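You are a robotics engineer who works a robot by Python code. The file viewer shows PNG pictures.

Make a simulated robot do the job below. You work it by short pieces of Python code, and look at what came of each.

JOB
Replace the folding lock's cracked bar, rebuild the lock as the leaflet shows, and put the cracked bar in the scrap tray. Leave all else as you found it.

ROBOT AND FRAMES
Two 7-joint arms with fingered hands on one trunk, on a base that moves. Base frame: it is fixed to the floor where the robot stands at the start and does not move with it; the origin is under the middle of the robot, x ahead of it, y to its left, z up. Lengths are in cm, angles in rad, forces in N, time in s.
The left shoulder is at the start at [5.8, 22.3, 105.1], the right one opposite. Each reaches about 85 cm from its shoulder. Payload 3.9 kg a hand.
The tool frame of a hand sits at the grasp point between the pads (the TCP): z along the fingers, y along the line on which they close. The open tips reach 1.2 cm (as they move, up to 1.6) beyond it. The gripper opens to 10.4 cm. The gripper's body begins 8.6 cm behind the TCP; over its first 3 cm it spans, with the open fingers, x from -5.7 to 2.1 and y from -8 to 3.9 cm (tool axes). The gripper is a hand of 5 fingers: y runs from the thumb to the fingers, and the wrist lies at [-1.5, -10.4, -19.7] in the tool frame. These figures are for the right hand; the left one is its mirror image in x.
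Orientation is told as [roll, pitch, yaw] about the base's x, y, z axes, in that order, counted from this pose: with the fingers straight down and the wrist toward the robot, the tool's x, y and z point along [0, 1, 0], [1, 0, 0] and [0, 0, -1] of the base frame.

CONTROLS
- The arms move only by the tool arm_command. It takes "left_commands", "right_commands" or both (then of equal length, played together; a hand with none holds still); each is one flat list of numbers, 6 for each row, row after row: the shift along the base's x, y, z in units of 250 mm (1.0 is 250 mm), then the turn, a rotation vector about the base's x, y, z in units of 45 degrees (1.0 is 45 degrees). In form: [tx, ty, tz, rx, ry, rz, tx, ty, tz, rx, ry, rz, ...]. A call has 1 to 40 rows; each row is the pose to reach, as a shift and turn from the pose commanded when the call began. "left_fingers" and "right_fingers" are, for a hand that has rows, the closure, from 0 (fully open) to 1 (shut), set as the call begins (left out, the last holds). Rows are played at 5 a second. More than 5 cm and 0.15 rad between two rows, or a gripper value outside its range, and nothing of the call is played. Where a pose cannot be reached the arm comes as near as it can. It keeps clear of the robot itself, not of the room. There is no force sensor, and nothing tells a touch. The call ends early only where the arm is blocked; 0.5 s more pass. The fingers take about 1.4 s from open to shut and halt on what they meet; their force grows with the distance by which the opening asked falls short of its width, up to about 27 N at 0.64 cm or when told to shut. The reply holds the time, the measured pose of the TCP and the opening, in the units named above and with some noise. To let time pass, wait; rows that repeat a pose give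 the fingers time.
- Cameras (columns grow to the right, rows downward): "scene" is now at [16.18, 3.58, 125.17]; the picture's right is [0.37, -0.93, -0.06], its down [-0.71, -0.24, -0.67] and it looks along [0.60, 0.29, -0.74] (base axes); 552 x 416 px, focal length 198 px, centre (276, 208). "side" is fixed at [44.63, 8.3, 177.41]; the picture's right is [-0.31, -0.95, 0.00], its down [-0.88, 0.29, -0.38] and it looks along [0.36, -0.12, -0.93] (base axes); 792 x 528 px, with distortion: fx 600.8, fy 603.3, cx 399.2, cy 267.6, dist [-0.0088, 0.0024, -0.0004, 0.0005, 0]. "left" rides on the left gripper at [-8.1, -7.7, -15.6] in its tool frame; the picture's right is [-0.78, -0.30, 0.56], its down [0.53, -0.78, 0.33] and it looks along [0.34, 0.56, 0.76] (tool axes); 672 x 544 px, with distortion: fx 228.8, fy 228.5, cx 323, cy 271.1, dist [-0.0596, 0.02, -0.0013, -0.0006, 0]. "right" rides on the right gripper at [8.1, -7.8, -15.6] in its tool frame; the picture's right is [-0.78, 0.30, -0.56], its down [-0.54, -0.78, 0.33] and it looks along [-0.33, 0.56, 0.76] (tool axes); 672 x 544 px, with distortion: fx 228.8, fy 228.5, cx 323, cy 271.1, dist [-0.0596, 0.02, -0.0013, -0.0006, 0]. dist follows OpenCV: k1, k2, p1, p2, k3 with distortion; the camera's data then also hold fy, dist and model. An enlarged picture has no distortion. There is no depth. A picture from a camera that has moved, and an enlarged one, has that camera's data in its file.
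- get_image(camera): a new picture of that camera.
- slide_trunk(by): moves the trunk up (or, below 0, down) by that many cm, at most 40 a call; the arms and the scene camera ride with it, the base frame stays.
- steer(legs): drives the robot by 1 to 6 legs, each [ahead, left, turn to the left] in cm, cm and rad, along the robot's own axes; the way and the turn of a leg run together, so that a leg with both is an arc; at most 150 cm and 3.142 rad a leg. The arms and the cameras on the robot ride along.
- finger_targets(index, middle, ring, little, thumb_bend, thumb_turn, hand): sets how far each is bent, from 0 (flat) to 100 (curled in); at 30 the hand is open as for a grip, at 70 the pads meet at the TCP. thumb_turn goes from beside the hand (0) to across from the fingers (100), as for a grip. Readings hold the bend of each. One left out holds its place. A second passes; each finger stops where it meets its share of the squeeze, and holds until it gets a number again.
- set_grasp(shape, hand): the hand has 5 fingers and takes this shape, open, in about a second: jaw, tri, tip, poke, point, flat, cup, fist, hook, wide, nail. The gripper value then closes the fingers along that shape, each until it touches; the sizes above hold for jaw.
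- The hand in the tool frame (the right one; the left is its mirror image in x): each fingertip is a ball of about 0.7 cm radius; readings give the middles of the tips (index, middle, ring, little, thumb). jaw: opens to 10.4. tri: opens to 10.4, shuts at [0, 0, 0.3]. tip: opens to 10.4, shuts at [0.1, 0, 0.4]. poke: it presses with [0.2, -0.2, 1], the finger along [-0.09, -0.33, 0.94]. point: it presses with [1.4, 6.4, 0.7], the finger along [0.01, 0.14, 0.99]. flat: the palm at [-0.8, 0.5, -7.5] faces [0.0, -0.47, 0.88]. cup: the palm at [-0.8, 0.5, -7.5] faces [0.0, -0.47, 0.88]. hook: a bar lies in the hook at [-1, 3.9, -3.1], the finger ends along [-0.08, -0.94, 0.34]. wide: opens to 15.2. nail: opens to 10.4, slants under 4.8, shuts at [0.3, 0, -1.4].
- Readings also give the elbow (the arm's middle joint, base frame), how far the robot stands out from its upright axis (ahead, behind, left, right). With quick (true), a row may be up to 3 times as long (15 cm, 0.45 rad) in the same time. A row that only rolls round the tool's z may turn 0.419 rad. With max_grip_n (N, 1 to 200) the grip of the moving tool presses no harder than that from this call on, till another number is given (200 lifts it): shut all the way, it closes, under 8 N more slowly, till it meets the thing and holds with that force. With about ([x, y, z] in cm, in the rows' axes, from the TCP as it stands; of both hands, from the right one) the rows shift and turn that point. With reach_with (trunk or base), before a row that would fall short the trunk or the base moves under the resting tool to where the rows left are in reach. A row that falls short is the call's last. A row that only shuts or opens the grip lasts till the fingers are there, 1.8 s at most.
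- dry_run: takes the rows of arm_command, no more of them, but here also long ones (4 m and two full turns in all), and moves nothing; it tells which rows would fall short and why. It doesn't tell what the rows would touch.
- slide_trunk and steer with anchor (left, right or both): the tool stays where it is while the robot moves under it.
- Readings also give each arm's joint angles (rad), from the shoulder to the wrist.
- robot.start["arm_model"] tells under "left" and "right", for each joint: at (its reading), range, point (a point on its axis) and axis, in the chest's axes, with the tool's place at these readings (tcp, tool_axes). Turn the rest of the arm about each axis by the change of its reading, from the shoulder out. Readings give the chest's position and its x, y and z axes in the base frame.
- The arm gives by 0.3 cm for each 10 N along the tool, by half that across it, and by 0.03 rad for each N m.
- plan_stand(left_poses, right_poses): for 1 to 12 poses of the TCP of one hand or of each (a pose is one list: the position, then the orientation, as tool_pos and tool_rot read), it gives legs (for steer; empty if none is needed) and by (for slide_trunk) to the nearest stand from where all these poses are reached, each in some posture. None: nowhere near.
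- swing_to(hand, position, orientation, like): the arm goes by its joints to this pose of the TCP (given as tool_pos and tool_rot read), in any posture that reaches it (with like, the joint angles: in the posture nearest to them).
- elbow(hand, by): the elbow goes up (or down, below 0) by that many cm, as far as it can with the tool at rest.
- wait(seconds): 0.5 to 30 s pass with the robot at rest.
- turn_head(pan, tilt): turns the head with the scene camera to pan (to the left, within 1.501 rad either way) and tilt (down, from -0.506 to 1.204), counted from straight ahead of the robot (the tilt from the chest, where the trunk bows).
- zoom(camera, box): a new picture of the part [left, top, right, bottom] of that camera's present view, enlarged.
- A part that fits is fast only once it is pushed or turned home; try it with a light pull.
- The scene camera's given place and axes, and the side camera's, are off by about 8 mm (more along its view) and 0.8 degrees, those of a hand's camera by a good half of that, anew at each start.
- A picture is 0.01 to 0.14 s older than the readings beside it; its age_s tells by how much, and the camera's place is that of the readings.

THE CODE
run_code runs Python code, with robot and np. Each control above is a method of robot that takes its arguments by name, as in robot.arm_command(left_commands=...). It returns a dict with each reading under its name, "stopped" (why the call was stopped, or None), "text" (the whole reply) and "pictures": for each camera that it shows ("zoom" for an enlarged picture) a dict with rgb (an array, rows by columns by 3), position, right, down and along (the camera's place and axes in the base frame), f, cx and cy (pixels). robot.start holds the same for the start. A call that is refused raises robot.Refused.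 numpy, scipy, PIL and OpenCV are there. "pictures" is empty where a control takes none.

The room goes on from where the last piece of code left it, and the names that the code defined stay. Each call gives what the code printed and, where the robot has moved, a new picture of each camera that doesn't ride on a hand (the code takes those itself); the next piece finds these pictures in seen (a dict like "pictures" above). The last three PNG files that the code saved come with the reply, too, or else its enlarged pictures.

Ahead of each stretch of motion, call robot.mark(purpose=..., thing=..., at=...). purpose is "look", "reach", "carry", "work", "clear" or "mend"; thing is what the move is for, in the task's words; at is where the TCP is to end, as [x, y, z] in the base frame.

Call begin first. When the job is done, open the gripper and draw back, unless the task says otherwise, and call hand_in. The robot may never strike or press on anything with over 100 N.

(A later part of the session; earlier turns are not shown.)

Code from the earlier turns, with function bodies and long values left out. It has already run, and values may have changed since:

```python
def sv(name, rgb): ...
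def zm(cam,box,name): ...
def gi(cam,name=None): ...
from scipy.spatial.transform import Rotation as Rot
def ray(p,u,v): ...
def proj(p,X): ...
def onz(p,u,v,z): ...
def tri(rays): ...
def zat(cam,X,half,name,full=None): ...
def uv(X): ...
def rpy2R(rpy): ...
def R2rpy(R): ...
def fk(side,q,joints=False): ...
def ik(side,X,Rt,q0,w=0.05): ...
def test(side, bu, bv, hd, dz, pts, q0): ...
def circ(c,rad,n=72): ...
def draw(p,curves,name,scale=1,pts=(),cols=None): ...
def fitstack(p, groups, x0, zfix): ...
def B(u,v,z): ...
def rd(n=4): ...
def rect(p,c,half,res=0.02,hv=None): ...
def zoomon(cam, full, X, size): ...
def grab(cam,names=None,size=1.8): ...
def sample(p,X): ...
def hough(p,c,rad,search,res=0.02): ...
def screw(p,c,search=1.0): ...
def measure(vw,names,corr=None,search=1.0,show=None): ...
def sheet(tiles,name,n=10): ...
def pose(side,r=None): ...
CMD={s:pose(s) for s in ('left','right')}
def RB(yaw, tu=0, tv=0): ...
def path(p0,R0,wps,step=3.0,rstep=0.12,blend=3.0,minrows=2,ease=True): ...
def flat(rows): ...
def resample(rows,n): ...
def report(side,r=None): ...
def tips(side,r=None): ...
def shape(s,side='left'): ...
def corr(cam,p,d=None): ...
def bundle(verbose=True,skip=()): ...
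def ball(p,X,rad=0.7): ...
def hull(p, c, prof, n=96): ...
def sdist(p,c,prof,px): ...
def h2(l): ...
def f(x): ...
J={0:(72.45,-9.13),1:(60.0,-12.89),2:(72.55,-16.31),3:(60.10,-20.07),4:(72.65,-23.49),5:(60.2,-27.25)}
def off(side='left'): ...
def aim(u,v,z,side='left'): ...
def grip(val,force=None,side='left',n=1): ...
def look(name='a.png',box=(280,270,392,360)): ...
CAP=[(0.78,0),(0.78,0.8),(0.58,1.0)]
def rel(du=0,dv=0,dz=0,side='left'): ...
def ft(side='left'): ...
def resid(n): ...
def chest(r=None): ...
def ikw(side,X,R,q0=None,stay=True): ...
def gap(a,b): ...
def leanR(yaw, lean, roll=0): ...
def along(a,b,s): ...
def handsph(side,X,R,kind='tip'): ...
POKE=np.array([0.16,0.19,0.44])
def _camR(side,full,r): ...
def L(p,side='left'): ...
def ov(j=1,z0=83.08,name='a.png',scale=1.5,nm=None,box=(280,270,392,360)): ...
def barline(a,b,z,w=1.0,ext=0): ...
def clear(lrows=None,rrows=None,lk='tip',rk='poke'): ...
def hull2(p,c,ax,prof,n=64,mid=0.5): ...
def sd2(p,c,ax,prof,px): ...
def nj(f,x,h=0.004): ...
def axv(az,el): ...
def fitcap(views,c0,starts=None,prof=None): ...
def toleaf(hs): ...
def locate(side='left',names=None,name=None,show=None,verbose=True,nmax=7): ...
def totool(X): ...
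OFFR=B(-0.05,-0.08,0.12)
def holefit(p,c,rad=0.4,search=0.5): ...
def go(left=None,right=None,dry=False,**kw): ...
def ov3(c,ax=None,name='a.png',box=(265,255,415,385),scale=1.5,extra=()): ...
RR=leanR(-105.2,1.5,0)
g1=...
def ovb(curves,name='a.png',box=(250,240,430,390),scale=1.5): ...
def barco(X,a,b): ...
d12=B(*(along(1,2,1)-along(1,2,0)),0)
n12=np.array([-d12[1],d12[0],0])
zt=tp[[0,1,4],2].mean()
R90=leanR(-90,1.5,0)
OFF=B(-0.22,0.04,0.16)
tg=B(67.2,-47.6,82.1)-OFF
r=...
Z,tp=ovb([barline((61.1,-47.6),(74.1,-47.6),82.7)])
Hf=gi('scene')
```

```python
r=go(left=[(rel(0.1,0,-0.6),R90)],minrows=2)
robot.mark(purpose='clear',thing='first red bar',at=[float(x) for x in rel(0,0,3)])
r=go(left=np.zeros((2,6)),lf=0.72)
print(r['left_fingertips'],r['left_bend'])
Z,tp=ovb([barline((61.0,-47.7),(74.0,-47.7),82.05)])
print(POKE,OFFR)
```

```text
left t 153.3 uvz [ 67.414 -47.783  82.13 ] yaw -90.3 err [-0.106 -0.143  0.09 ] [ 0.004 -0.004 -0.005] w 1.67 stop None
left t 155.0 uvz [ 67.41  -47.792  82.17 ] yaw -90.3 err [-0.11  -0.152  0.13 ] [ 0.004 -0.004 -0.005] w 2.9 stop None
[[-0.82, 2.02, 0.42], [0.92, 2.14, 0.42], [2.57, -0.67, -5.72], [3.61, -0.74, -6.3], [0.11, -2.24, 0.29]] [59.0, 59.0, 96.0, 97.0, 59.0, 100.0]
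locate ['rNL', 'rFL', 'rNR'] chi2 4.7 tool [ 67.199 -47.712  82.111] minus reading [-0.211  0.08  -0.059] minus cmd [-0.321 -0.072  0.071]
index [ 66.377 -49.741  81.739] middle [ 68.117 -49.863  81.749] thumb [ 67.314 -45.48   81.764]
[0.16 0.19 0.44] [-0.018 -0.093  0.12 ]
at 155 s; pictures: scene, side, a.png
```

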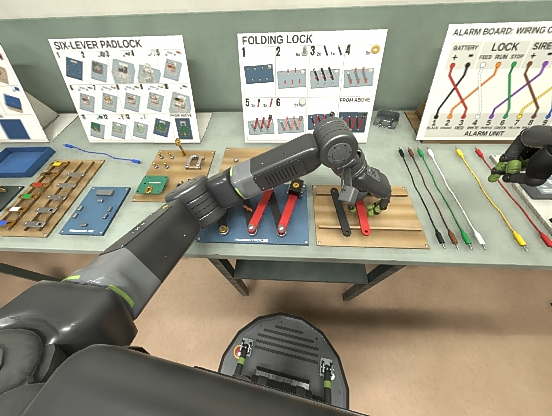

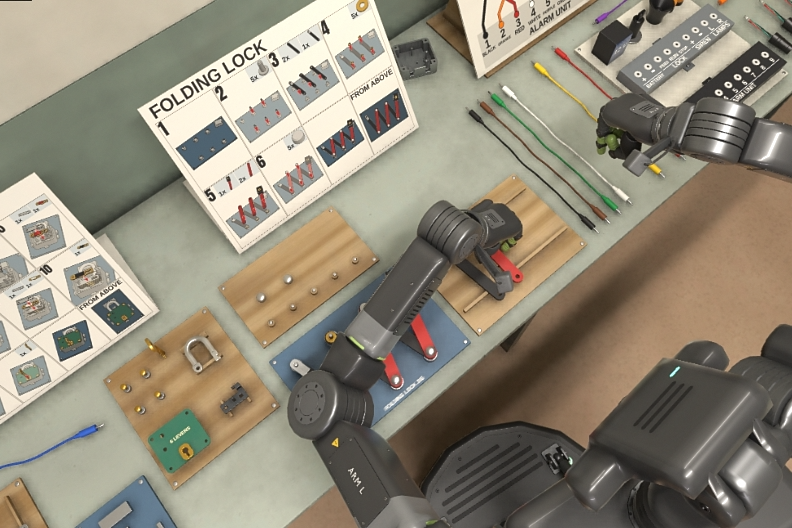

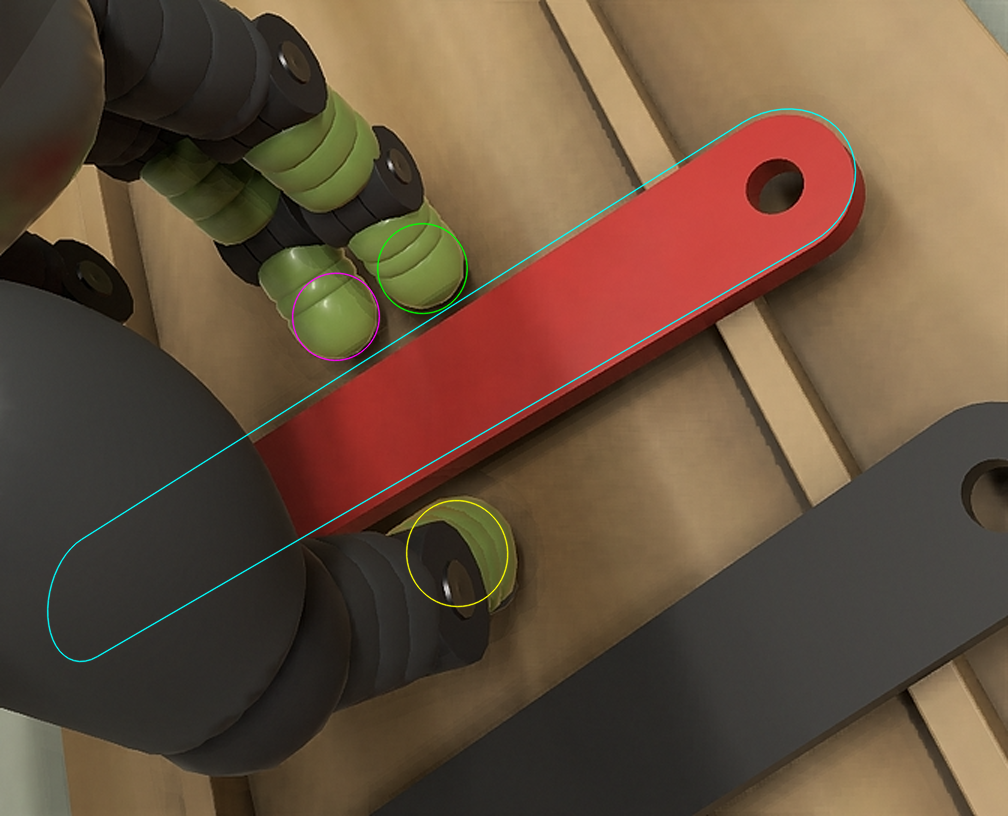

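```python
RACK={'red1':((61.0,-47.6),(74.0,-47.6)),'spare':((60.64,-43.14),(73.46,-41.27))}
_hs=handsph if '_hs' not in globals() else _hs
def handsph(side,X,R,kind='tip'):
    if kind!='tri': return _hs(side,X,R,kind)
    C,r_=_hs(side,X,R,'tip'); sg=-1 if side=='left' else 1
    E=np.array([[-0.9,3.6,-5],[-0.9,4.2,-3],[-0.9,3.4,-1.0],[-0.87,2.2,0.3],[0.87,3.4,-1.0],[0.87,2.2,0.3]]); E[:,0]*=sg
    return np.vstack([C,E@R.T+X]),np.r_[r_,1.05,1.05,0.95,0.8,0.95,0.8]
RK=leanR(-73.2,1.5,0)
def obst():
    P=[B(*J[j],83.5) for j in (3,4,5)]+[B(72.3+a,-30.6+b,84.2) for a in(-1,1) for b in(-0.5,0.5)]
    return np.array(P),np.array([0.9]*3+[1.3]*4)
for sl in (9.5,10.5):
  for sr in (3.5,4.5,5.5):
    for o in ((42,23,19),(32,23,14),(16,25,8),(50,23,19),(32,30,14),(20,30,14)):
        Rr=leanR(*o); Xr=B(*along(3,4,sr),83.08+0.7)-Rr@POKE
        hr=handsph('right',Xr,Rr,'poke'); hl=handsph('left',B(*along(3,2,sl),82.4),RK,'tri')
        q,e,mg,_=ikw('right',Xr,Rr)
        print(sl,sr,o,'gap %.1f'%gap(hl,hr),'obst %.1f'%gap(hr,obst()),'low %.1f'%np.sort(hr[0][:,2]-hr[1])[1],'ik %.2f %.2f'%(e,mg))
```

```text
9.5 3.5 (42, 23, 19) gap 1.9 obst 1.4 low 84.7 ik 0.00 0.26
9.5 3.5 (32, 23, 14) gap 2.4 obst 1.4 low 84.7 ik 0.01 0.04
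9.5 3.5 (16, 25, 8) gap 3.1 obst 0.6 low 84.6 ik 0.00 0.11
9.5 3.5 (50, 23, 19) gap 1.3 obst 1.2 low 84.7 ik 0.00 0.42
9.5 3.5 (32, 30, 14) gap 2.9 obst 1.1 low 84.6 ik 2.54 0.00
9.5 3.5 (20, 30, 14) gap 3.3 obst 0.7 low 84.6 ik 0.07 0.00
9.5 4.5 (42, 23, 19) gap 1.2 obst 1.4 low 84.7 ik 0.00 0.28
9.5 4.5 (32, 23, 14) gap 1.6 obst 1.8 low 84.7 ik 0.00 0.05
9.5 4.5 (16, 25, 8) gap 2.3 obst 1.1 low 84.6 ik 0.00 0.10
9.5 4.5 (50, 23, 19) gap 1.0 obst 1.4 low 84.7 ik 0.00 0.45
9.5 4.5 (32, 30, 14) gap 2.1 obst 1.4 low 84.6 ik 2.19 0.00
9.5 4.5 (20, 30, 14) gap 2.5 obst 1.2 low 84.6 ik 0.27 0.00
9.5 5.5 (42, 23, 19) gap 0.6 obst 1.6 low 84.7 ik 0.00 0.31
9.5 5.5 (32, 23, 14) gap 1.0 obst 1.8 low 84.7 ik 0.00 0.07
9.5 5.5 (16, 25, 8) gap 1.5 obst 1.9 low 84.6 ik 0.00 0.09
9.5 5.5 (50, 23, 19) gap 0.3 obst 1.8 low 84.7 ik 0.00 0.48
9.5 5.5 (32, 30, 14) gap 1.4 obst 1.2 low 84.6 ik 1.84 0.00
9.5 5.5 (20, 30, 14) gap 1.9 obst 1.9 low 84.6 ik 0.58 0.00
10.5 3.5 (42, 23, 19) gap 2.8 obst 1.4 low 84.7 ik 0.00 0.26
10.5 3.5 (32, 23, 14) gap 3.4 obst 1.4 low 84.7 ik 0.01 0.04
10.5 3.5 (16, 25, 8) gap 4.1 obst 0.6 low 84.6 ik 0.00 0.11
10.5 3.5 (50, 23, 19) gap 2.2 obst 1.2 low 84.7 ik 0.00 0.42
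10.5 3.5 (32, 30, 14) gap 3.9 obst 1.1 low 84.6 ik 2.54 0.00
10.5 3.5 (20, 30, 14) gap 4.3 obst 0.7 low 84.6 ik 0.07 0.00
10.5 4.5 (42, 23, 19) gap 2.2 obst 1.4 low 84.7 ik 0.00 0.28
10.5 4.5 (32, 23, 14) gap 2.6 obst 1.8 low 84.7 ik 0.00 0.05
10.5 4.5 (16, 25, 8) gap 3.2 obst 1.1 low 84.6 ik 0.00 0.10
10.5 4.5 (50, 23, 19) gap 1.7 obst 1.4 low 84.7 ik 0.00 0.45
10.5 4.5 (32, 30, 14) gap 3.1 obst 1.4 low 84.6 ik 2.19 0.00
10.5 4.5 (20, 30, 14) gap 3.5 obst 1.2 low 84.6 ik 0.27 0.00
10.5 5.5 (42, 23, 19) gap 1.5 obst 1.6 low 84.7 ik 0.00 0.31
10.5 5.5 (32, 23, 14) gap 1.9 obst 1.8 low 84.7 ik 0.00 0.07
10.5 5.5 (16, 25, 8) gap 2.5 obst 1.9 low 84.6 ik 0.00 0.09
10.5 5.5 (50, 23, 19) gap 1.2 obst 1.8 low 84.7 ik 0.00 0.48
10.5 5.5 (32, 30, 14) gap 2.4 obst 1.2 low 84.6 ik 1.84 0.00
10.5 5.5 (20, 30, 14) gap 2.8 obst 1.9 low 84.6 ik 0.58 0.00
at 155 s; pictures: none, as the robot has not moved
```

```python
RH=leanR(42,23,19)
Xh=B(*along(3,4,4.8),83.08+0.7)-RH@POKE
gk=B(*along(3,2,10.3),82.05+0.35)
OFF=B(-0.2,0.05,0.15)
lw=[(rel(0,0,3.5),R90),(B(67.5,-41,88.3),leanR(-88,1.5,0)),(B(69.5,-24,88.3),leanR(-76,1.5,0)),(gk-OFF+[0,0,3.2],RK),(gk-OFF+[0,0,1.4],RK)]
rw=[(B(66,-60,96),leanR(-2,7,2)),(B(65.5,-44,93.5),leanR(20,14,10)),(B(64.5,-28,89),leanR(38,22,17)),(Xh-OFFR+[0,0,2.6],RH),(Xh-OFFR+[0,0,1.0],RH)]
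lr=path(*CMD['left'],lw,step=3.0); rr=path(*CMD['right'],rw,step=3.2)
n=len(rr)+2
lr2=np.vstack([lr,np.repeat(lr[-1:],n-len(lr),0)]); rr2=np.vstack([np.zeros((2,6)),rr])
print(len(lr),len(rr),clear(lr2,rr2,'tri'))
go(left=lr2,right=rr2,dry=True)
```

```text
15 18 [16.3, 15.8, 16.5, 16.7, 16.3, 16.1, 15.8, 15.5, 15.2, 14.9, 14.7, 14.6, 14.4, 13.1, 10.5, 7.8, 5.3, 3.0, 1.9, 1.9]
20 rows: every row is in reach
at 155 s; pictures: scene, side
```

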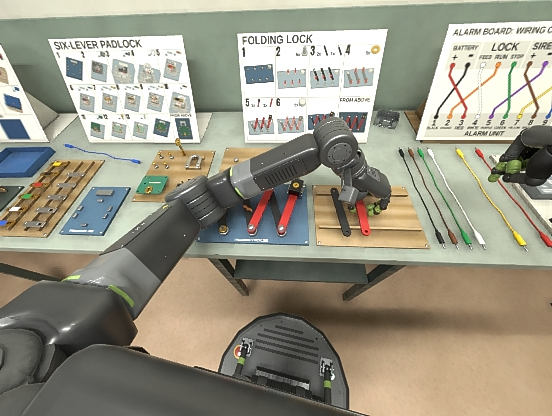

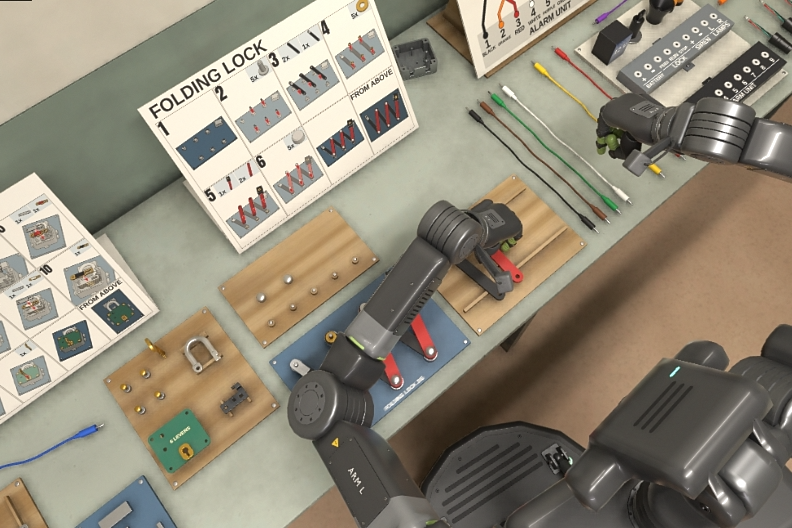

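```python
robot.mark(purpose='reach',thing='cracked bar (to lever cap 3 loose) and second red bar (to hold it down)',at=[float(x) for x in gk])
r=go(left=lr2,right=rr2)
report('left'); report('right')
Z,tp=ovb([barline(J[3],J[2],82.38),ball(L(gi('left')),tips('right')[0])],box=(235,190,465,380)); print(barco(tp[[0,1,4]],J[3],J[2]))
print('right tip',barco(tips('right')[0],J[3],J[4]))
Hf=gi('scene'); Zh=zat('scene',B(66,-19,83),45,'c.png',Hf)
```

```text
left t 160.2 uvz [ 70.031 -17.135  83.81 ] yaw -73.3 err [-0.129  0.007  0.16 ] [ 0.    -0.006 -0.002] w 2.9 stop None
right t 160.2 uvz [ 64.931 -21.658  85.05 ] yaw 34.2 err [0.235 0.019 0.129] [-0.002  0.003  0.002] w 0.0 stop None
left t 160.2 uvz [ 70.031 -17.135  83.81 ] yaw -73.3 err [-0.129  0.007  0.16 ] [ 0.    -0.006 -0.002] w 2.9 stop None
right t 160.2 uvz [ 64.931 -21.658  85.05 ] yaw 34.2 err [0.235 0.019 0.129] [-0.002  0.003  0.002] w 0.0 stop None
dropped rFL
locate ['sFL', 'bNL', 'sNR', 'rNL', 'bFL'] chi2 3.4 tool [ 69.925 -17.016  83.746] minus reading [-0.105  0.119 -0.064] minus cmd [-0.235  0.126  0.096]
index [ 69.726 -19.197  83.381] middle [ 71.427 -18.812  83.396] thumb [ 69.392 -14.848  83.389]
[[ 9.468 -1.948 83.381]
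 [11.207 -2.07  83.396]
 [10.405  2.313 83.389]]
right tip [[ 5.03   0.058 84.922]]
at 160 s; pictures: scene, side, a.png, c.png
```

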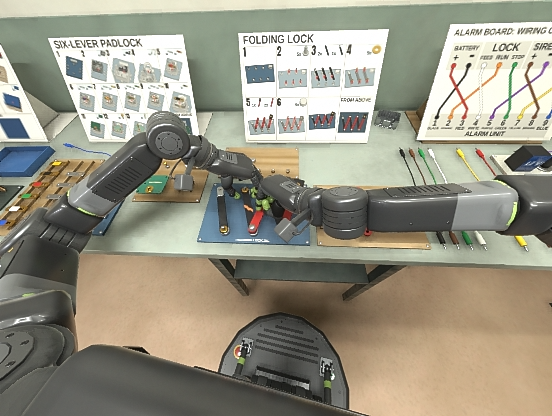

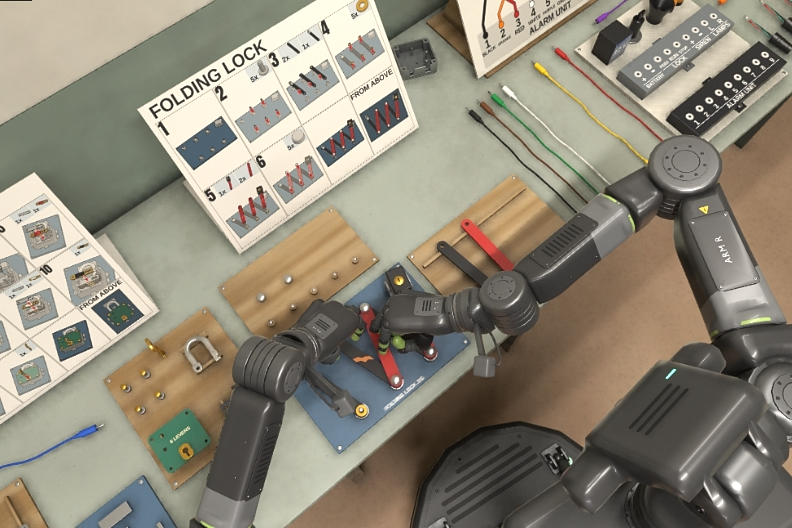

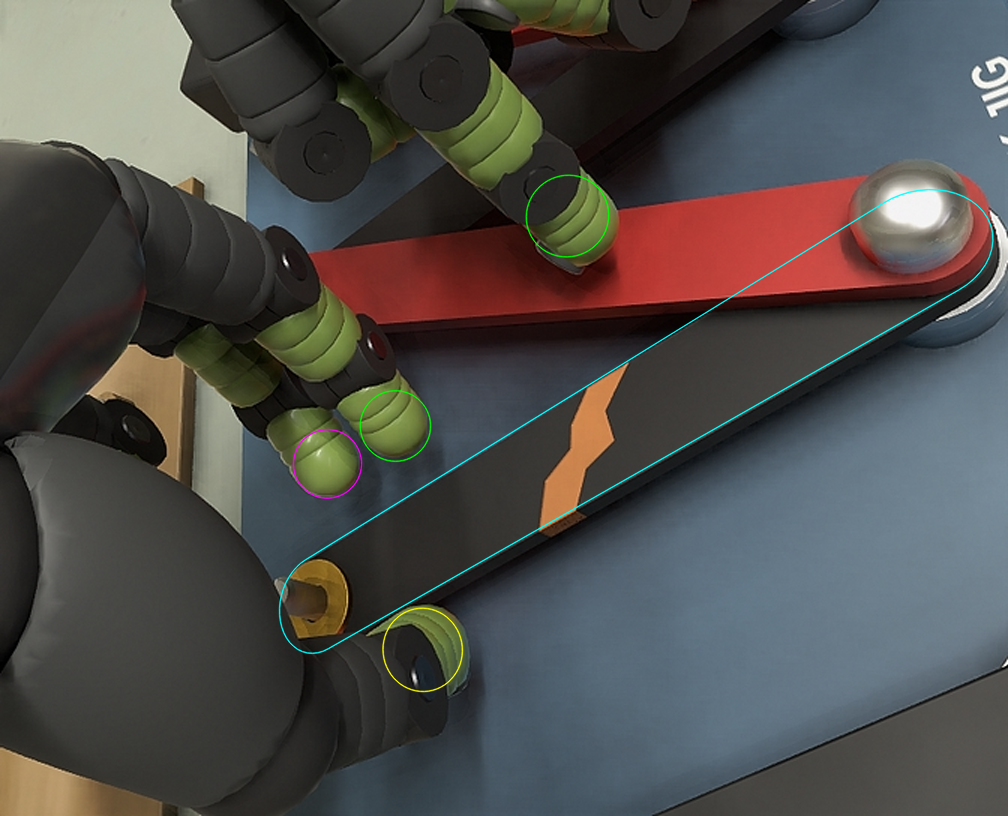

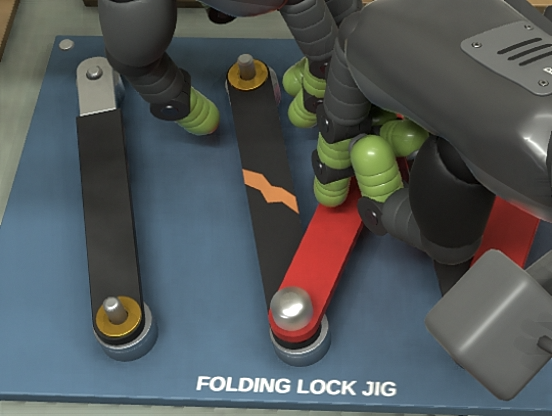

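```python
d32=B(*(along(3,2,1)-along(3,2,0)),0); n32=np.array([-d32[1],d32[0],0])
r=go(left=[(CMD['left'][0]-0.13*n32+[0,0,-1.38],RK)],right=[(rel(0,0,-1.5,'right'),RH)],minrows=4)
report('right')
r=go(left=np.zeros((3,6)),lf=0.87,grip=6)
print(r['left_fingertips'],r['left_bend'])
Z,tp=ovb([barline(J[3],J[2],82.38),ball(L(gi('left')),tips('right')[0])],box=(235,190,465,380)); print(barco(tp[[0,1,4]],J[3],J[2]))
print('right tip',barco(tips('right')[0],J[3],J[4]))
Hf=gi('scene'); Zh=zat('scene',B(66,-19,83),45,'c.png',Hf)
```

```text
left t 161.5 uvz [ 69.887 -17.315  82.32 ] yaw -73.4 err [-0.311 -0.049  0.05 ] [ 0.001 -0.008 -0.004] w 2.9 stop None
right t 161.5 uvz [ 64.901 -21.625  84.06 ] yaw 34.3 err [0.204 0.052 0.639] [ 0.002 -0.001  0.003] w 0.0 stop None
right t 161.5 uvz [ 64.901 -21.625  84.06 ] yaw 34.3 err [0.204 0.052 0.639] [ 0.002 -0.001  0.003] w 0.0 stop None
left t 163.0 uvz [ 70.119 -17.212  82.69 ] yaw -73.3 err [-0.079  0.055  0.42 ] [ 0.002 -0.009 -0.002] w 1.77 stop None
[[-0.97, 1.62, 0.39], [0.88, 1.62, 0.33], [2.46, -0.7, -5.76], [3.69, -0.79, -6.31], [0.01, -1.84, 0.25]] [63.0, 63.0, 96.0, 97.0, 63.0, 100.0]
locate ['sFL', 'bNL', 'sNR', 'rNL'] chi2 2.1 tool [ 69.934 -17.208  82.569] minus reading [-0.185  0.004 -0.121] minus cmd [-0.264  0.059  0.299]
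index [ 69.481 -19.049  82.218] middle [ 71.25  -18.512  82.295] thumb [ 69.416 -15.451  82.264]
[[ 9.275 -1.735 82.218]
 [11.125 -1.732 82.295]
 [10.254  1.728 82.264]]
right tip [[ 4.682 -0.006 83.891]]
at 163 s; pictures: scene, side, a.png, c.png
```

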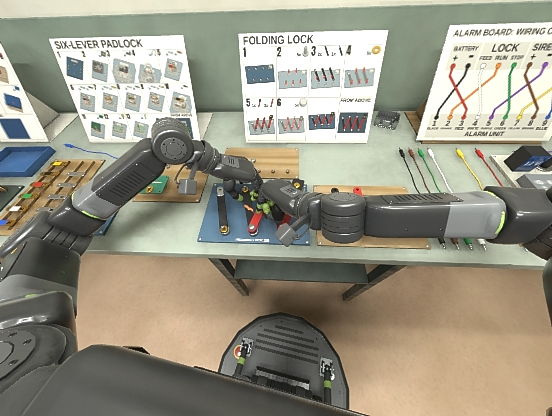

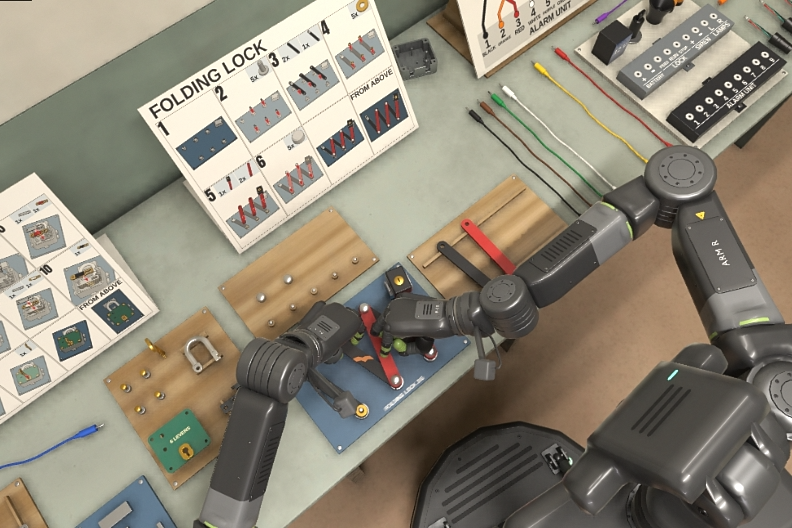

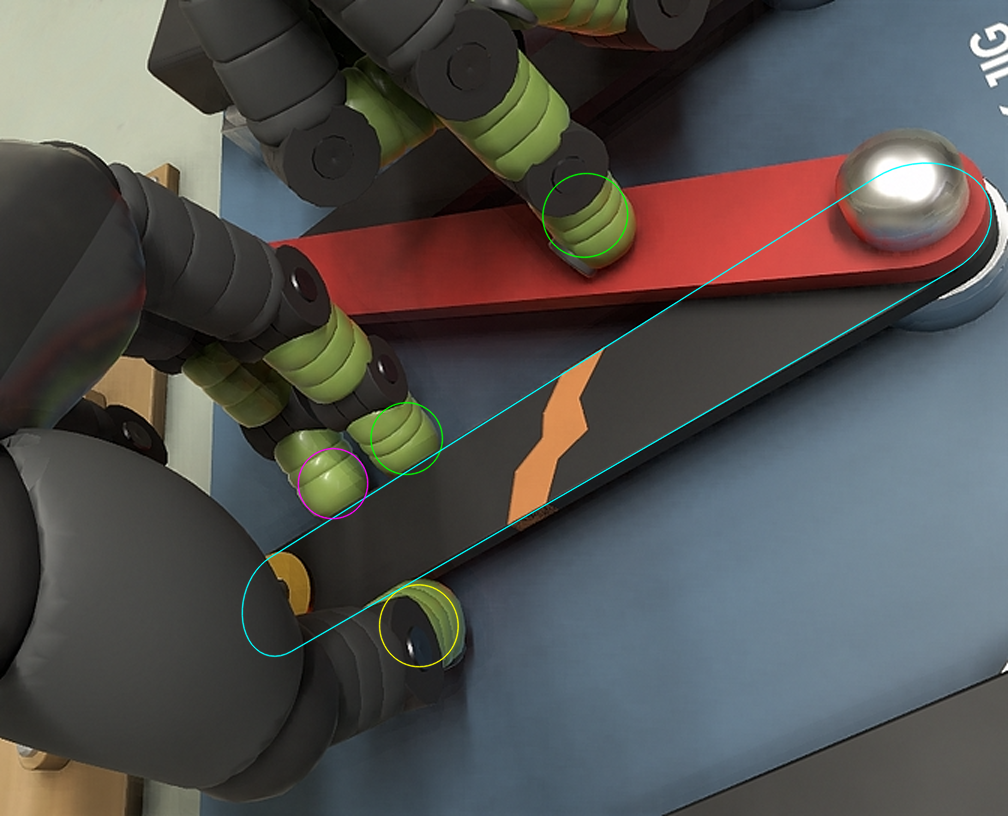

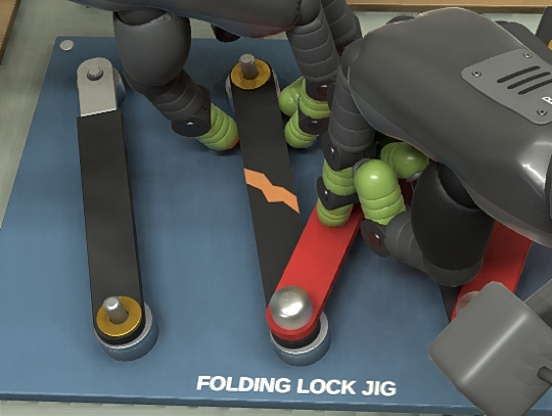

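```python
r=robot.get_image(camera='left'); print(list(r.keys())[:8])
if 'left_fingertips' in r: print(r['t'],r['left_fingertips'],r['left_bend'],uv(np.array(r['left_tool_pos'])))
Z,tp=ovb([barline(J[3],J[2],82.38)],box=(290,270,400,360)); print(barco(tp[[0,1,4]],J[3],J[2]))
Hf=gi('scene'); Zh=zat('scene',B(70,-17,82.3),14,'c.png',Hf)
p=corr('scene',Zh); draw(p,[ball(p,tp[0]),ball(p,tp[4]),barline(J[3],J[2],82.38),ball(p,tp[1])],'c.png',1.5)
```

```text
['stopped', 'text', 'taken', 'pictures']
locate ['sFL', 'bNL', 'sNR', 'rNL'] chi2 2.1 tool [ 69.934 -17.207  82.569] minus reading [-0.185  0.005 -0.121] minus cmd [-0.264  0.06   0.299]
index [ 69.481 -19.048  82.219] middle [ 71.25  -18.511  82.295] thumb [ 69.416 -15.45   82.265]
[[ 9.275 -1.733 82.219]
 [11.125 -1.731 82.295]
 [10.254  1.73  82.265]]
at 163 s; pictures: a.png, c.png
```

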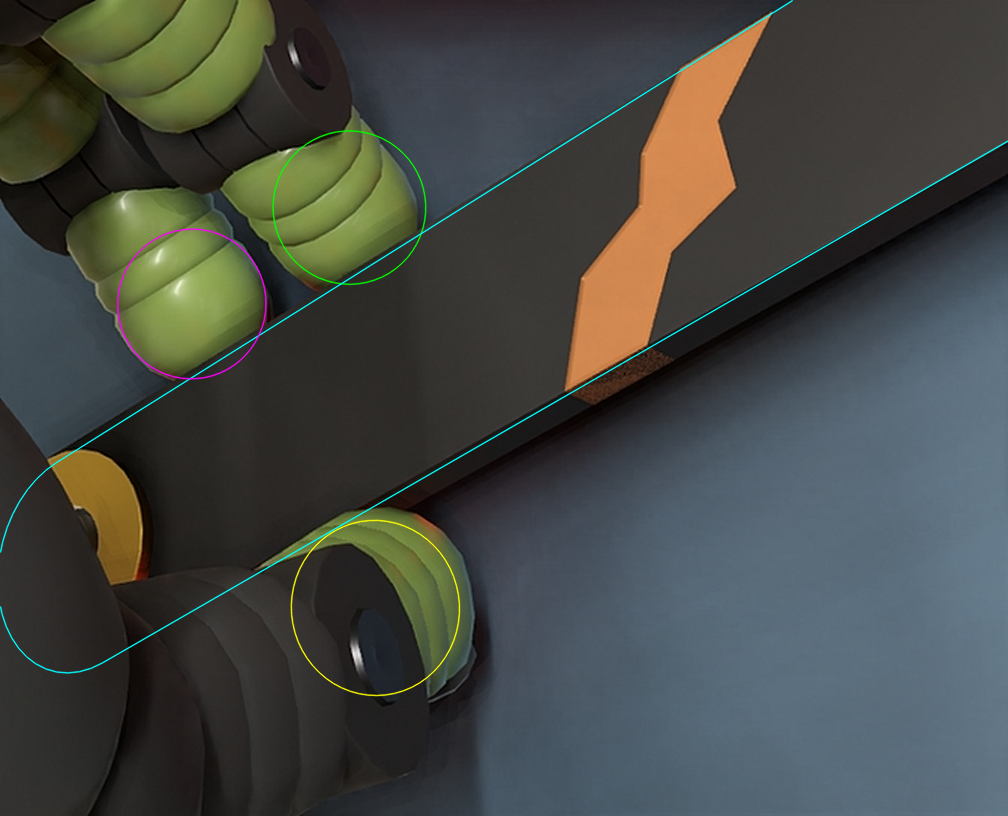

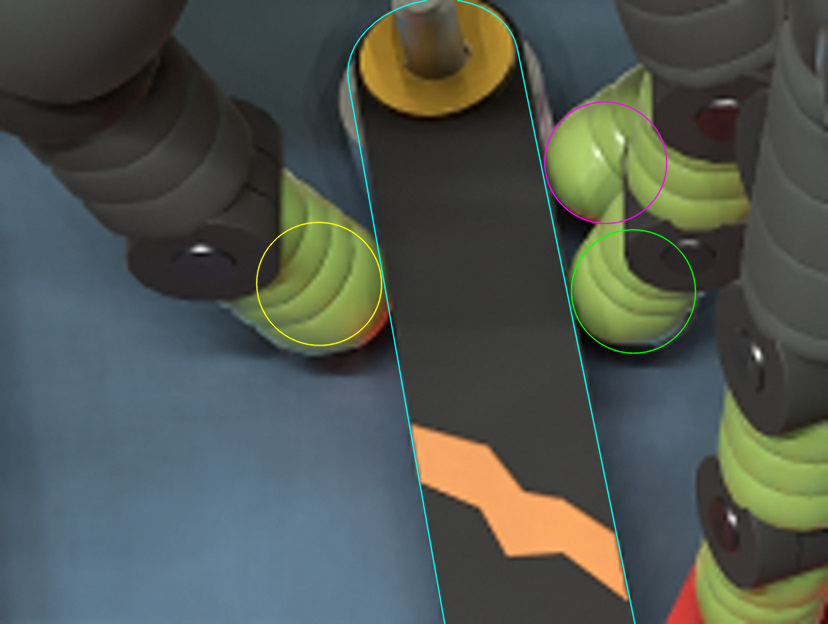

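```python
r=go(left=[(rel(0,0,-0.3),RK)]*1,minrows=2)
r=go(left=np.zeros((2,6)),lf=0.91,grip=6)
print(r['left_fingertips'],r['left_bend'])
Z,tp=ovb([barline(J[3],J[2],82.38)],box=(290,270,400,360)); print(barco(tp[[0,1,4]],J[3],J[2]))
Hf=gi('scene'); Zh=zat('scene',B(70,-17,82.3),14,'c.png',Hf)
p=corr('scene',Zh); draw(p,[ball(p,tp[0]),ball(p,tp[4]),barline(J[3],J[2],82.38),ball(p,tp[1])],'c.png',1.5)
```

```text
left t 163.9 uvz [ 70.111 -17.401  82.46 ] yaw -73.3 err [-0.087 -0.135  0.49 ] [ 0.002 -0.011 -0.002] w 1.75 stop None
left t 165.0 uvz [ 70.066 -17.406  82.28 ] yaw -73.5 err [-0.132 -0.139  0.31 ] [ 0.001 -0.009 -0.005] w 1.55 stop None
[[-0.91, 1.5, 0.39], [0.85, 1.59, 0.39], [2.5, -0.7, -5.68], [3.66, -0.79, -6.21], [0.07, -1.93, 0.38]] [63.0, 63.0, 95.0, 96.0, 64.0, 100.0]
dropped rFL
locate ['sFL', 'bNL', 'sNR', 'rNL'] chi2 1.6 tool [ 69.953 -17.27   82.286] minus reading [-0.113  0.135  0.006] minus cmd [-0.244 -0.004  0.316]
index [ 69.519 -18.979  81.936] middle [ 71.231 -18.558  81.95 ] thumb [ 69.471 -15.413  81.848]
[[ 9.332 -1.679 81.936]
 [11.092 -1.771 81.95 ]
 [10.317  1.749 81.848]]
at 165 s; pictures: scene, side, a.png, c.png
```

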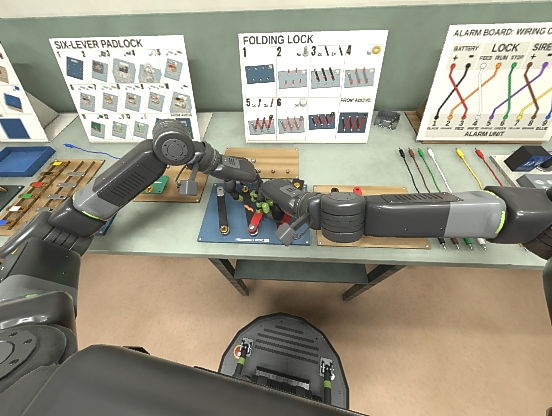

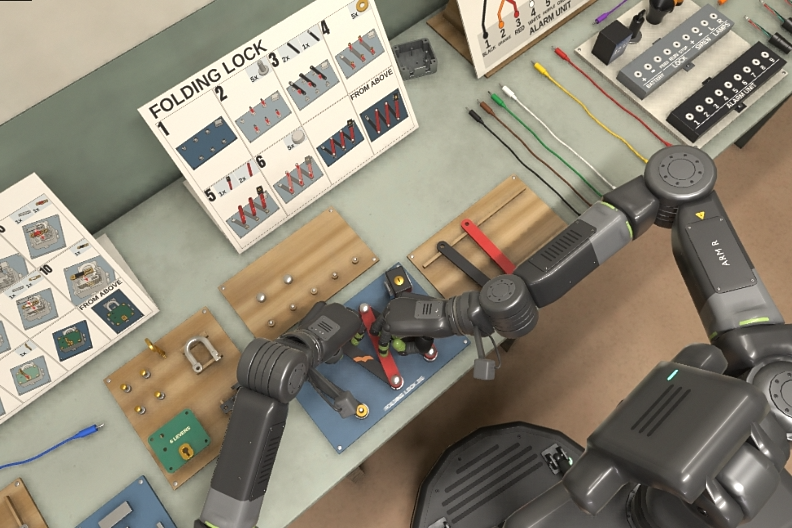

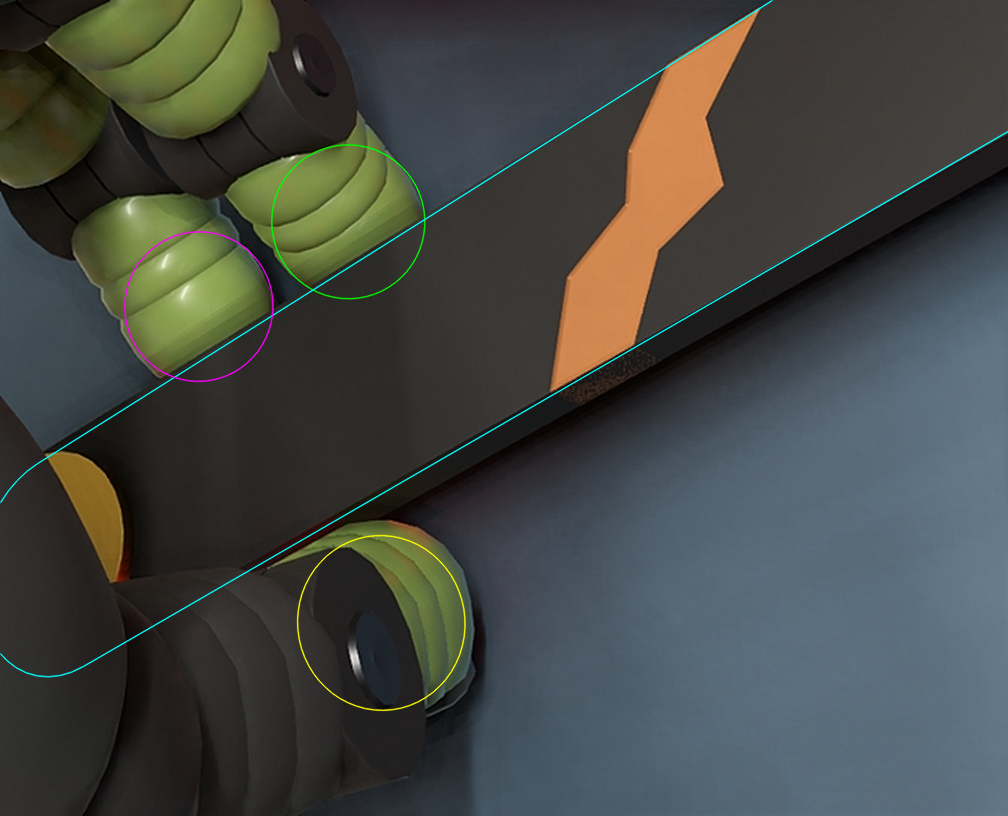

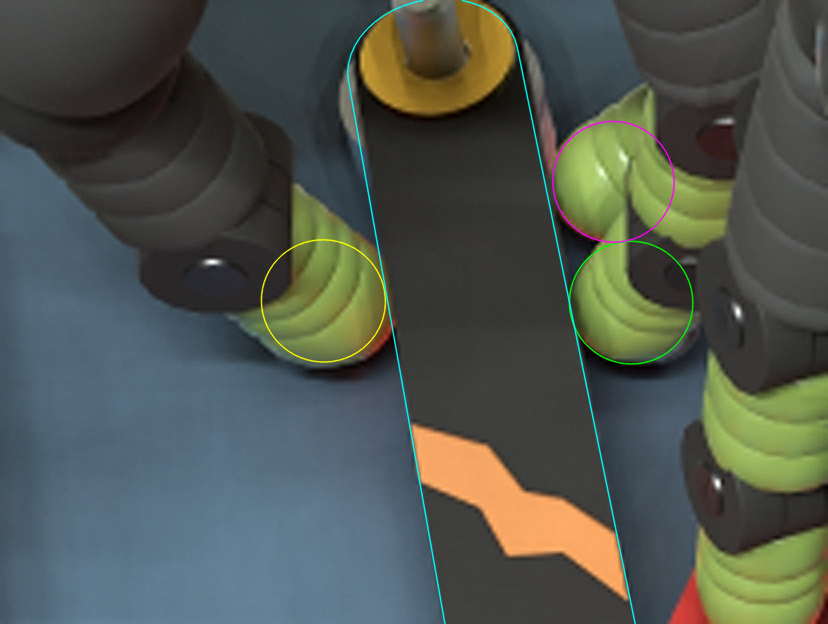

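```python
def arc(side,piv,axis,degs):
    p0,R0=CMD[side]; out=[]
    for a in degs:
        rv=np.array(axis)*np.radians(a); out.append(np.r_[Rot.from_rotvec(rv).apply(p0-piv)+piv-p0,rv])
    return np.array(out)
piv3=B(*J[3],82.2)-B(-0.24,0,0.31)
robot.mark(purpose='work',thing='cap of joint 3 (lever it loose with the cracked bar)',at=[float(x) for x in rel(0,0,1.3)])
r=go(left=arc('left',piv3,-n32,[1,2,3,4]))
print(r['left_fingertips'],r['left_bend']); report('right')
def tilted(a,b,z,piv,axis,deg): return Rot.from_rotvec(np.array(axis)*np.radians(deg)).apply(barline(a,b,z)-piv)+piv
Z,tp=ovb([tilted(J[3],J[2],82.38,B(*J[3],82.2),-n32,4)],box=(235,190,465,380)); print(barco(tp[[0,1,4]],J[3],J[2]))
Hf=gi('scene'); Zh=zat('scene',B(66,-19,83),40,'c.png',Hf)
p=corr('scene',Zh); draw(p,[tilted(J[3],J[2],82.38,B(*J[3],82.2),-n32,4),hull(p,B(*J[3],83.08),CAP)],'c.png',1.5)
```

```text
left t 166.3 uvz [ 70.022 -17.324  82.67 ] yaw -73.3 err [-0.146 -0.049 -0.015] [ 0.005  0.001 -0.   ] w 1.56 stop None
[[-0.9, 1.61, 0.41], [0.78, 1.57, 0.44], [2.38, -0.69, -6.43], [3.79, -0.52, -6.95], [-0.02, -1.73, 0.32]] [63.0, 63.0, 100.0, 100.0, 64.0, 100.0]
right t 166.3 uvz [ 64.848 -21.54   83.92 ] yaw 34.3 err [0.151 0.136 0.499] [0.005 0.    0.005] w 0.0 stop None
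dropped rFL
locate ['sNR', 'bNL', 'rNL', 'bFL'] chi2 1.7 tool [ 69.981 -17.238  82.721] minus reading [-0.041  0.087  0.051] minus cmd [-0.187  0.038  0.036]
index [ 69.615 -19.039  82.281] middle [ 71.21  -18.517  82.375] thumb [ 69.49  -15.587  82.361]
[[ 9.407 -1.764 82.281]
 [11.085 -1.725 82.375]
 [10.285  1.577 82.361]]
at 166 s; pictures: scene, side, a.png, c.png
```

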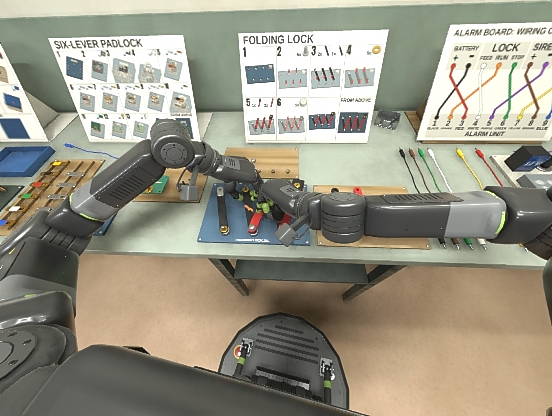

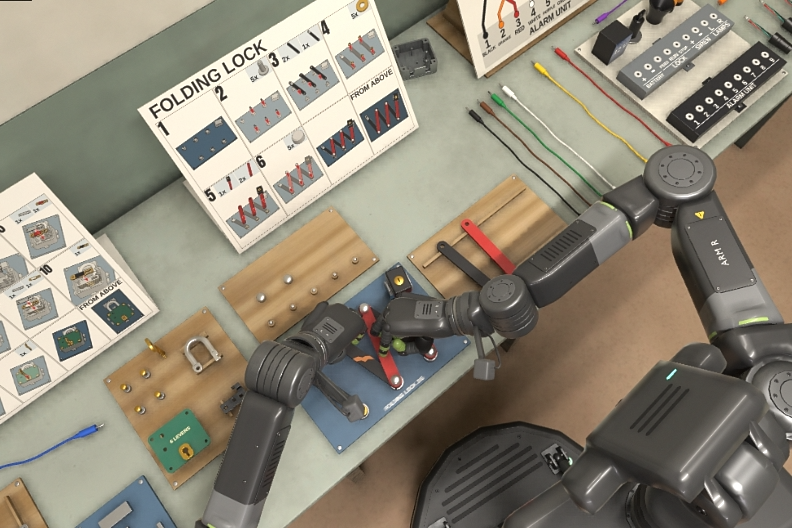

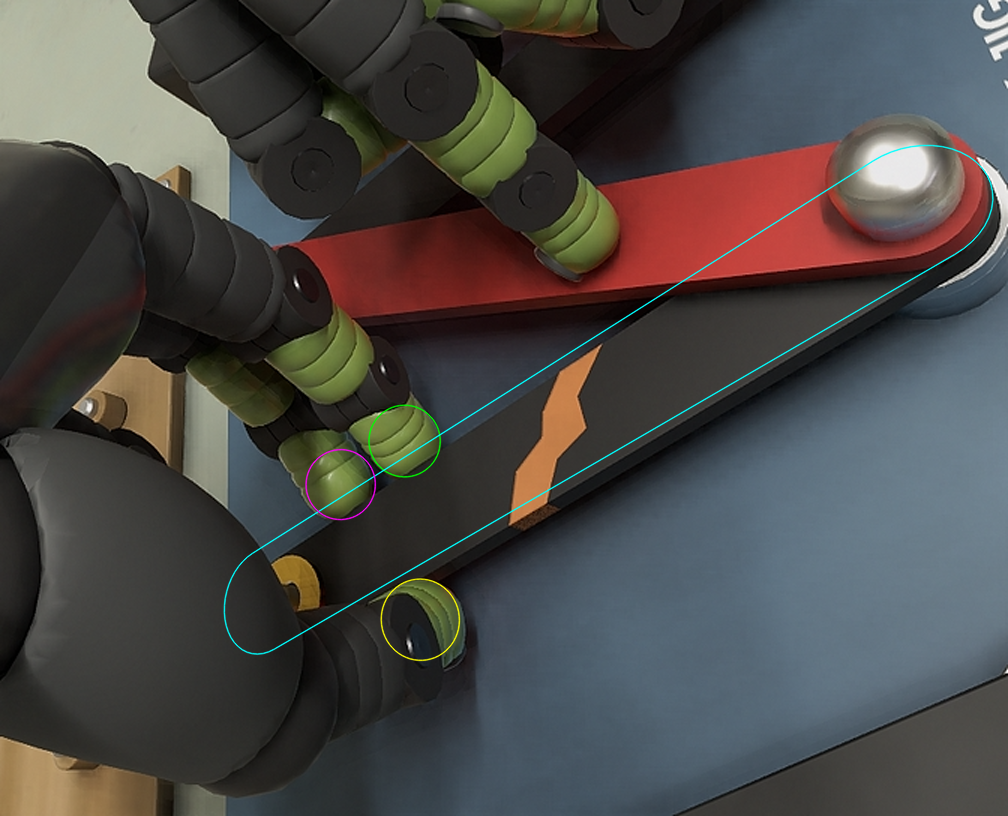

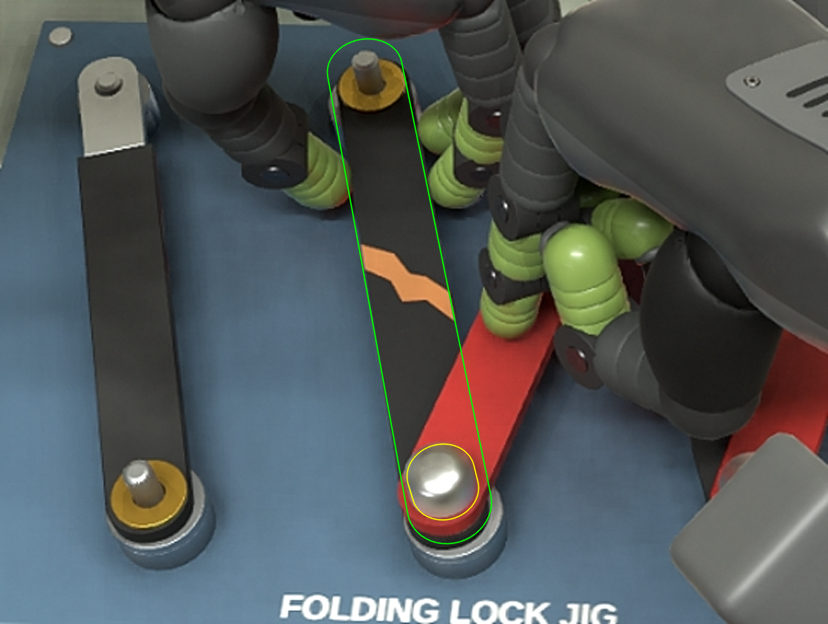

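```python
Hf=gi('scene'); Zh=zat('scene',B(71,-17,82.8),12,'c.png',Hf)
p=corr('scene',Zh); draw(p,[tilted(J[3],J[2],82.38,B(*J[3],82.2),-n32,0),tilted(J[3],J[2],82.38,B(*J[3],82.2),-n32,2),circ(B(*J[2],83.63),0.25),circ(B(*J[2],81.88),1.19)],'c.png',1.5)
Lf=gi('left'); Zp=zoomon('left',Lf,B(*J[3],83.0),1.7); p=L(Zp)
draw(p,[hull(p,B(*J[3],83.08),CAP),barline(J[3],J[4],83.08),circ(B(*J[3],81.88),1.19)],'a.png',1.3)
Rf=gi('right'); Zr=zoomon('right',Rf,B(*J[3],83.0),2.5); sv('b.png',Zr['rgb'] if Zr else Rf['rgb'])
```

```text
at 166 s; pictures: c.png, a.png, b.png
```

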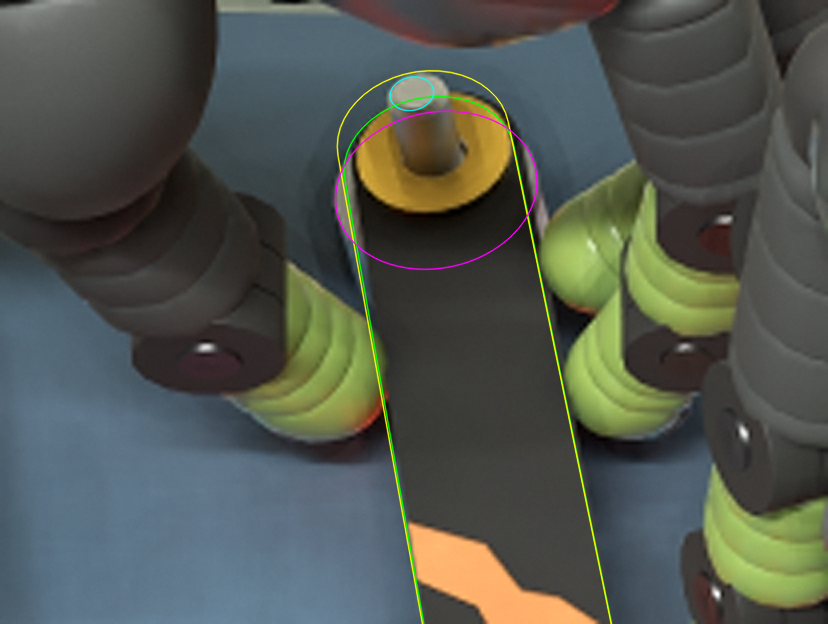

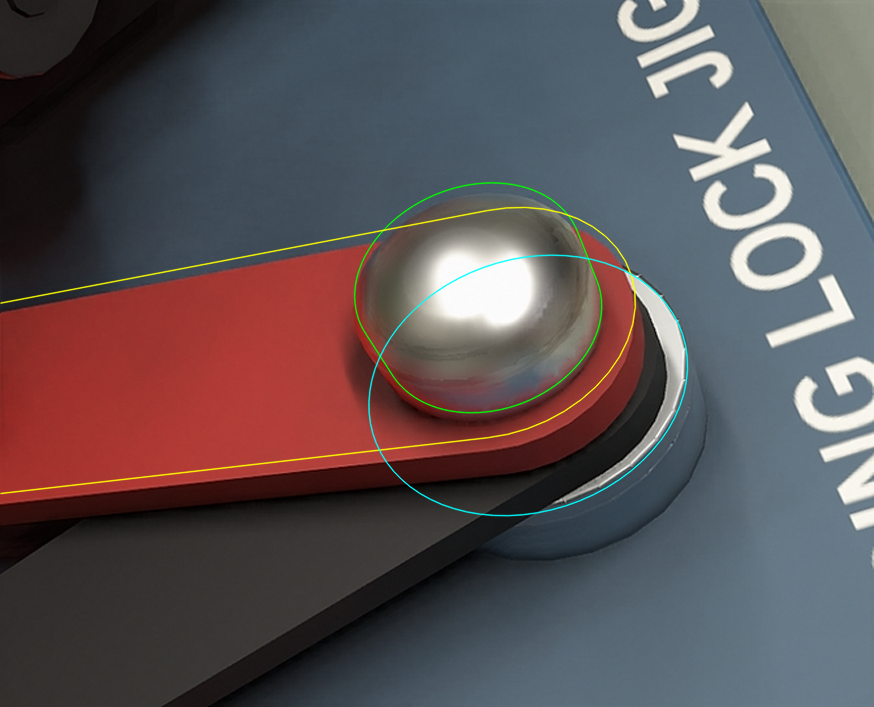

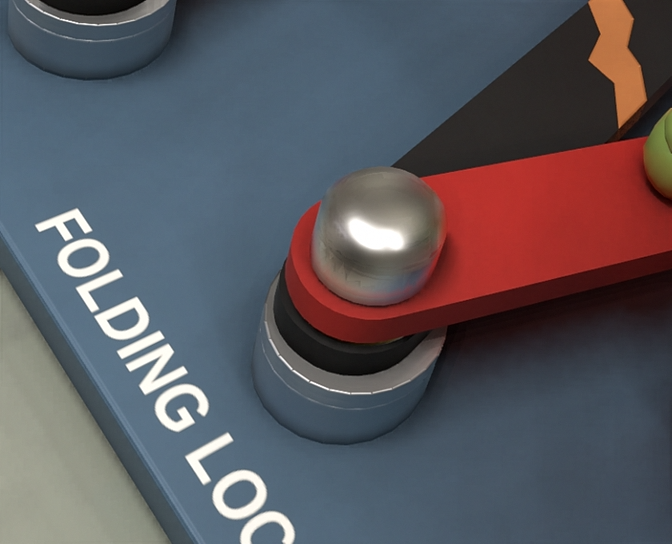

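```python
p0,R0=CMD['left']; back=arc('left',piv3,-n32,[-4])[0]
tg=p0+back[:3]+[0,0,-0.30]
robot.mark(purpose='mend',thing='cracked bar (hook the tips under its edges)',at=[float(x) for x in tg])
r=go(left=[(tg,RK)],lf=0.77,minrows=4)
Z,tp=ovb([barline(J[3],J[2],82.38)],box=(290,270,400,360)); print(barco(tp[[0,1,4]],J[3],J[2]))
r=go(left=np.zeros((2,6)),lf=0.88,grip=15)
print(r['left_fingertips'],r['left_bend'])
Z,tp=ovb([barline(J[3],J[2],82.38)],box=(290,270,400,360)); print(barco(tp[[0,1,4]],J[3],J[2]))
Hf=gi('scene'); Zh=zat('scene',B(71,-17,82.8),12,'c.png',Hf)
p=corr('scene',Zh); draw(p,[tilted(J[3],J[2],82.38,B(*J[3],82.2),-n32,0),tilted(J[3],J[2],82.38,B(*J[3],82.2),-n32,2),circ(B(*J[2],83.63),0.25),circ(B(*J[2],81.88),1.19)],'c.png',1.5)
```

```text
left t 167.5 uvz [ 70.096 -17.385  82.07 ] yaw -73.4 err [-0.102 -0.118  0.4  ] [ 0.009 -0.002 -0.004] w 2.21 stop None
locate ['bNL', 'sNR', 'rNL'] chi2 1.9 tool [ 69.943 -17.261  82.015] minus reading [-0.152  0.124 -0.055] minus cmd [-0.255  0.006  0.345]
index [ 69.571 -19.363  81.659] middle [ 71.355 -18.8    81.662] thumb [ 69.451 -15.254  81.701]
[[ 9.271 -2.061 81.659]
 [11.141 -2.038 81.662]
 [10.344  1.907 81.701]]
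left t 168.6 uvz [ 69.938 -17.292  81.72 ] yaw -73.4 err [-0.259 -0.026  0.05 ] [ 0.007  0.001 -0.004] w 1.28 stop None
[[-0.82, 0.95, 0.2], [0.92, 0.66, 0.1], [2.58, -0.86, -6.09], [3.57, -0.64, -6.55], [-0.16, -0.32, -0.07]] [70.0, 71.0, 99.0, 99.0, 79.0, 100.0]
dropped rFL
locate ['sFL', 'bNL', 'sNR', 'rNL'] chi2 2.9 tool [ 69.914 -17.25   81.777] minus reading [-0.024  0.042  0.057] minus cmd [-0.284  0.017  0.107]
index [ 69.405 -18.4    81.593] middle [ 70.986 -17.618  81.694] thumb [ 69.668 -16.989  81.84 ]
[[ 9.39  -1.091 81.593]
 [11.13  -0.8   81.694]
 [10.05   0.184 81.84 ]]
at 169 s; pictures: scene, side, a.png, c.png
```

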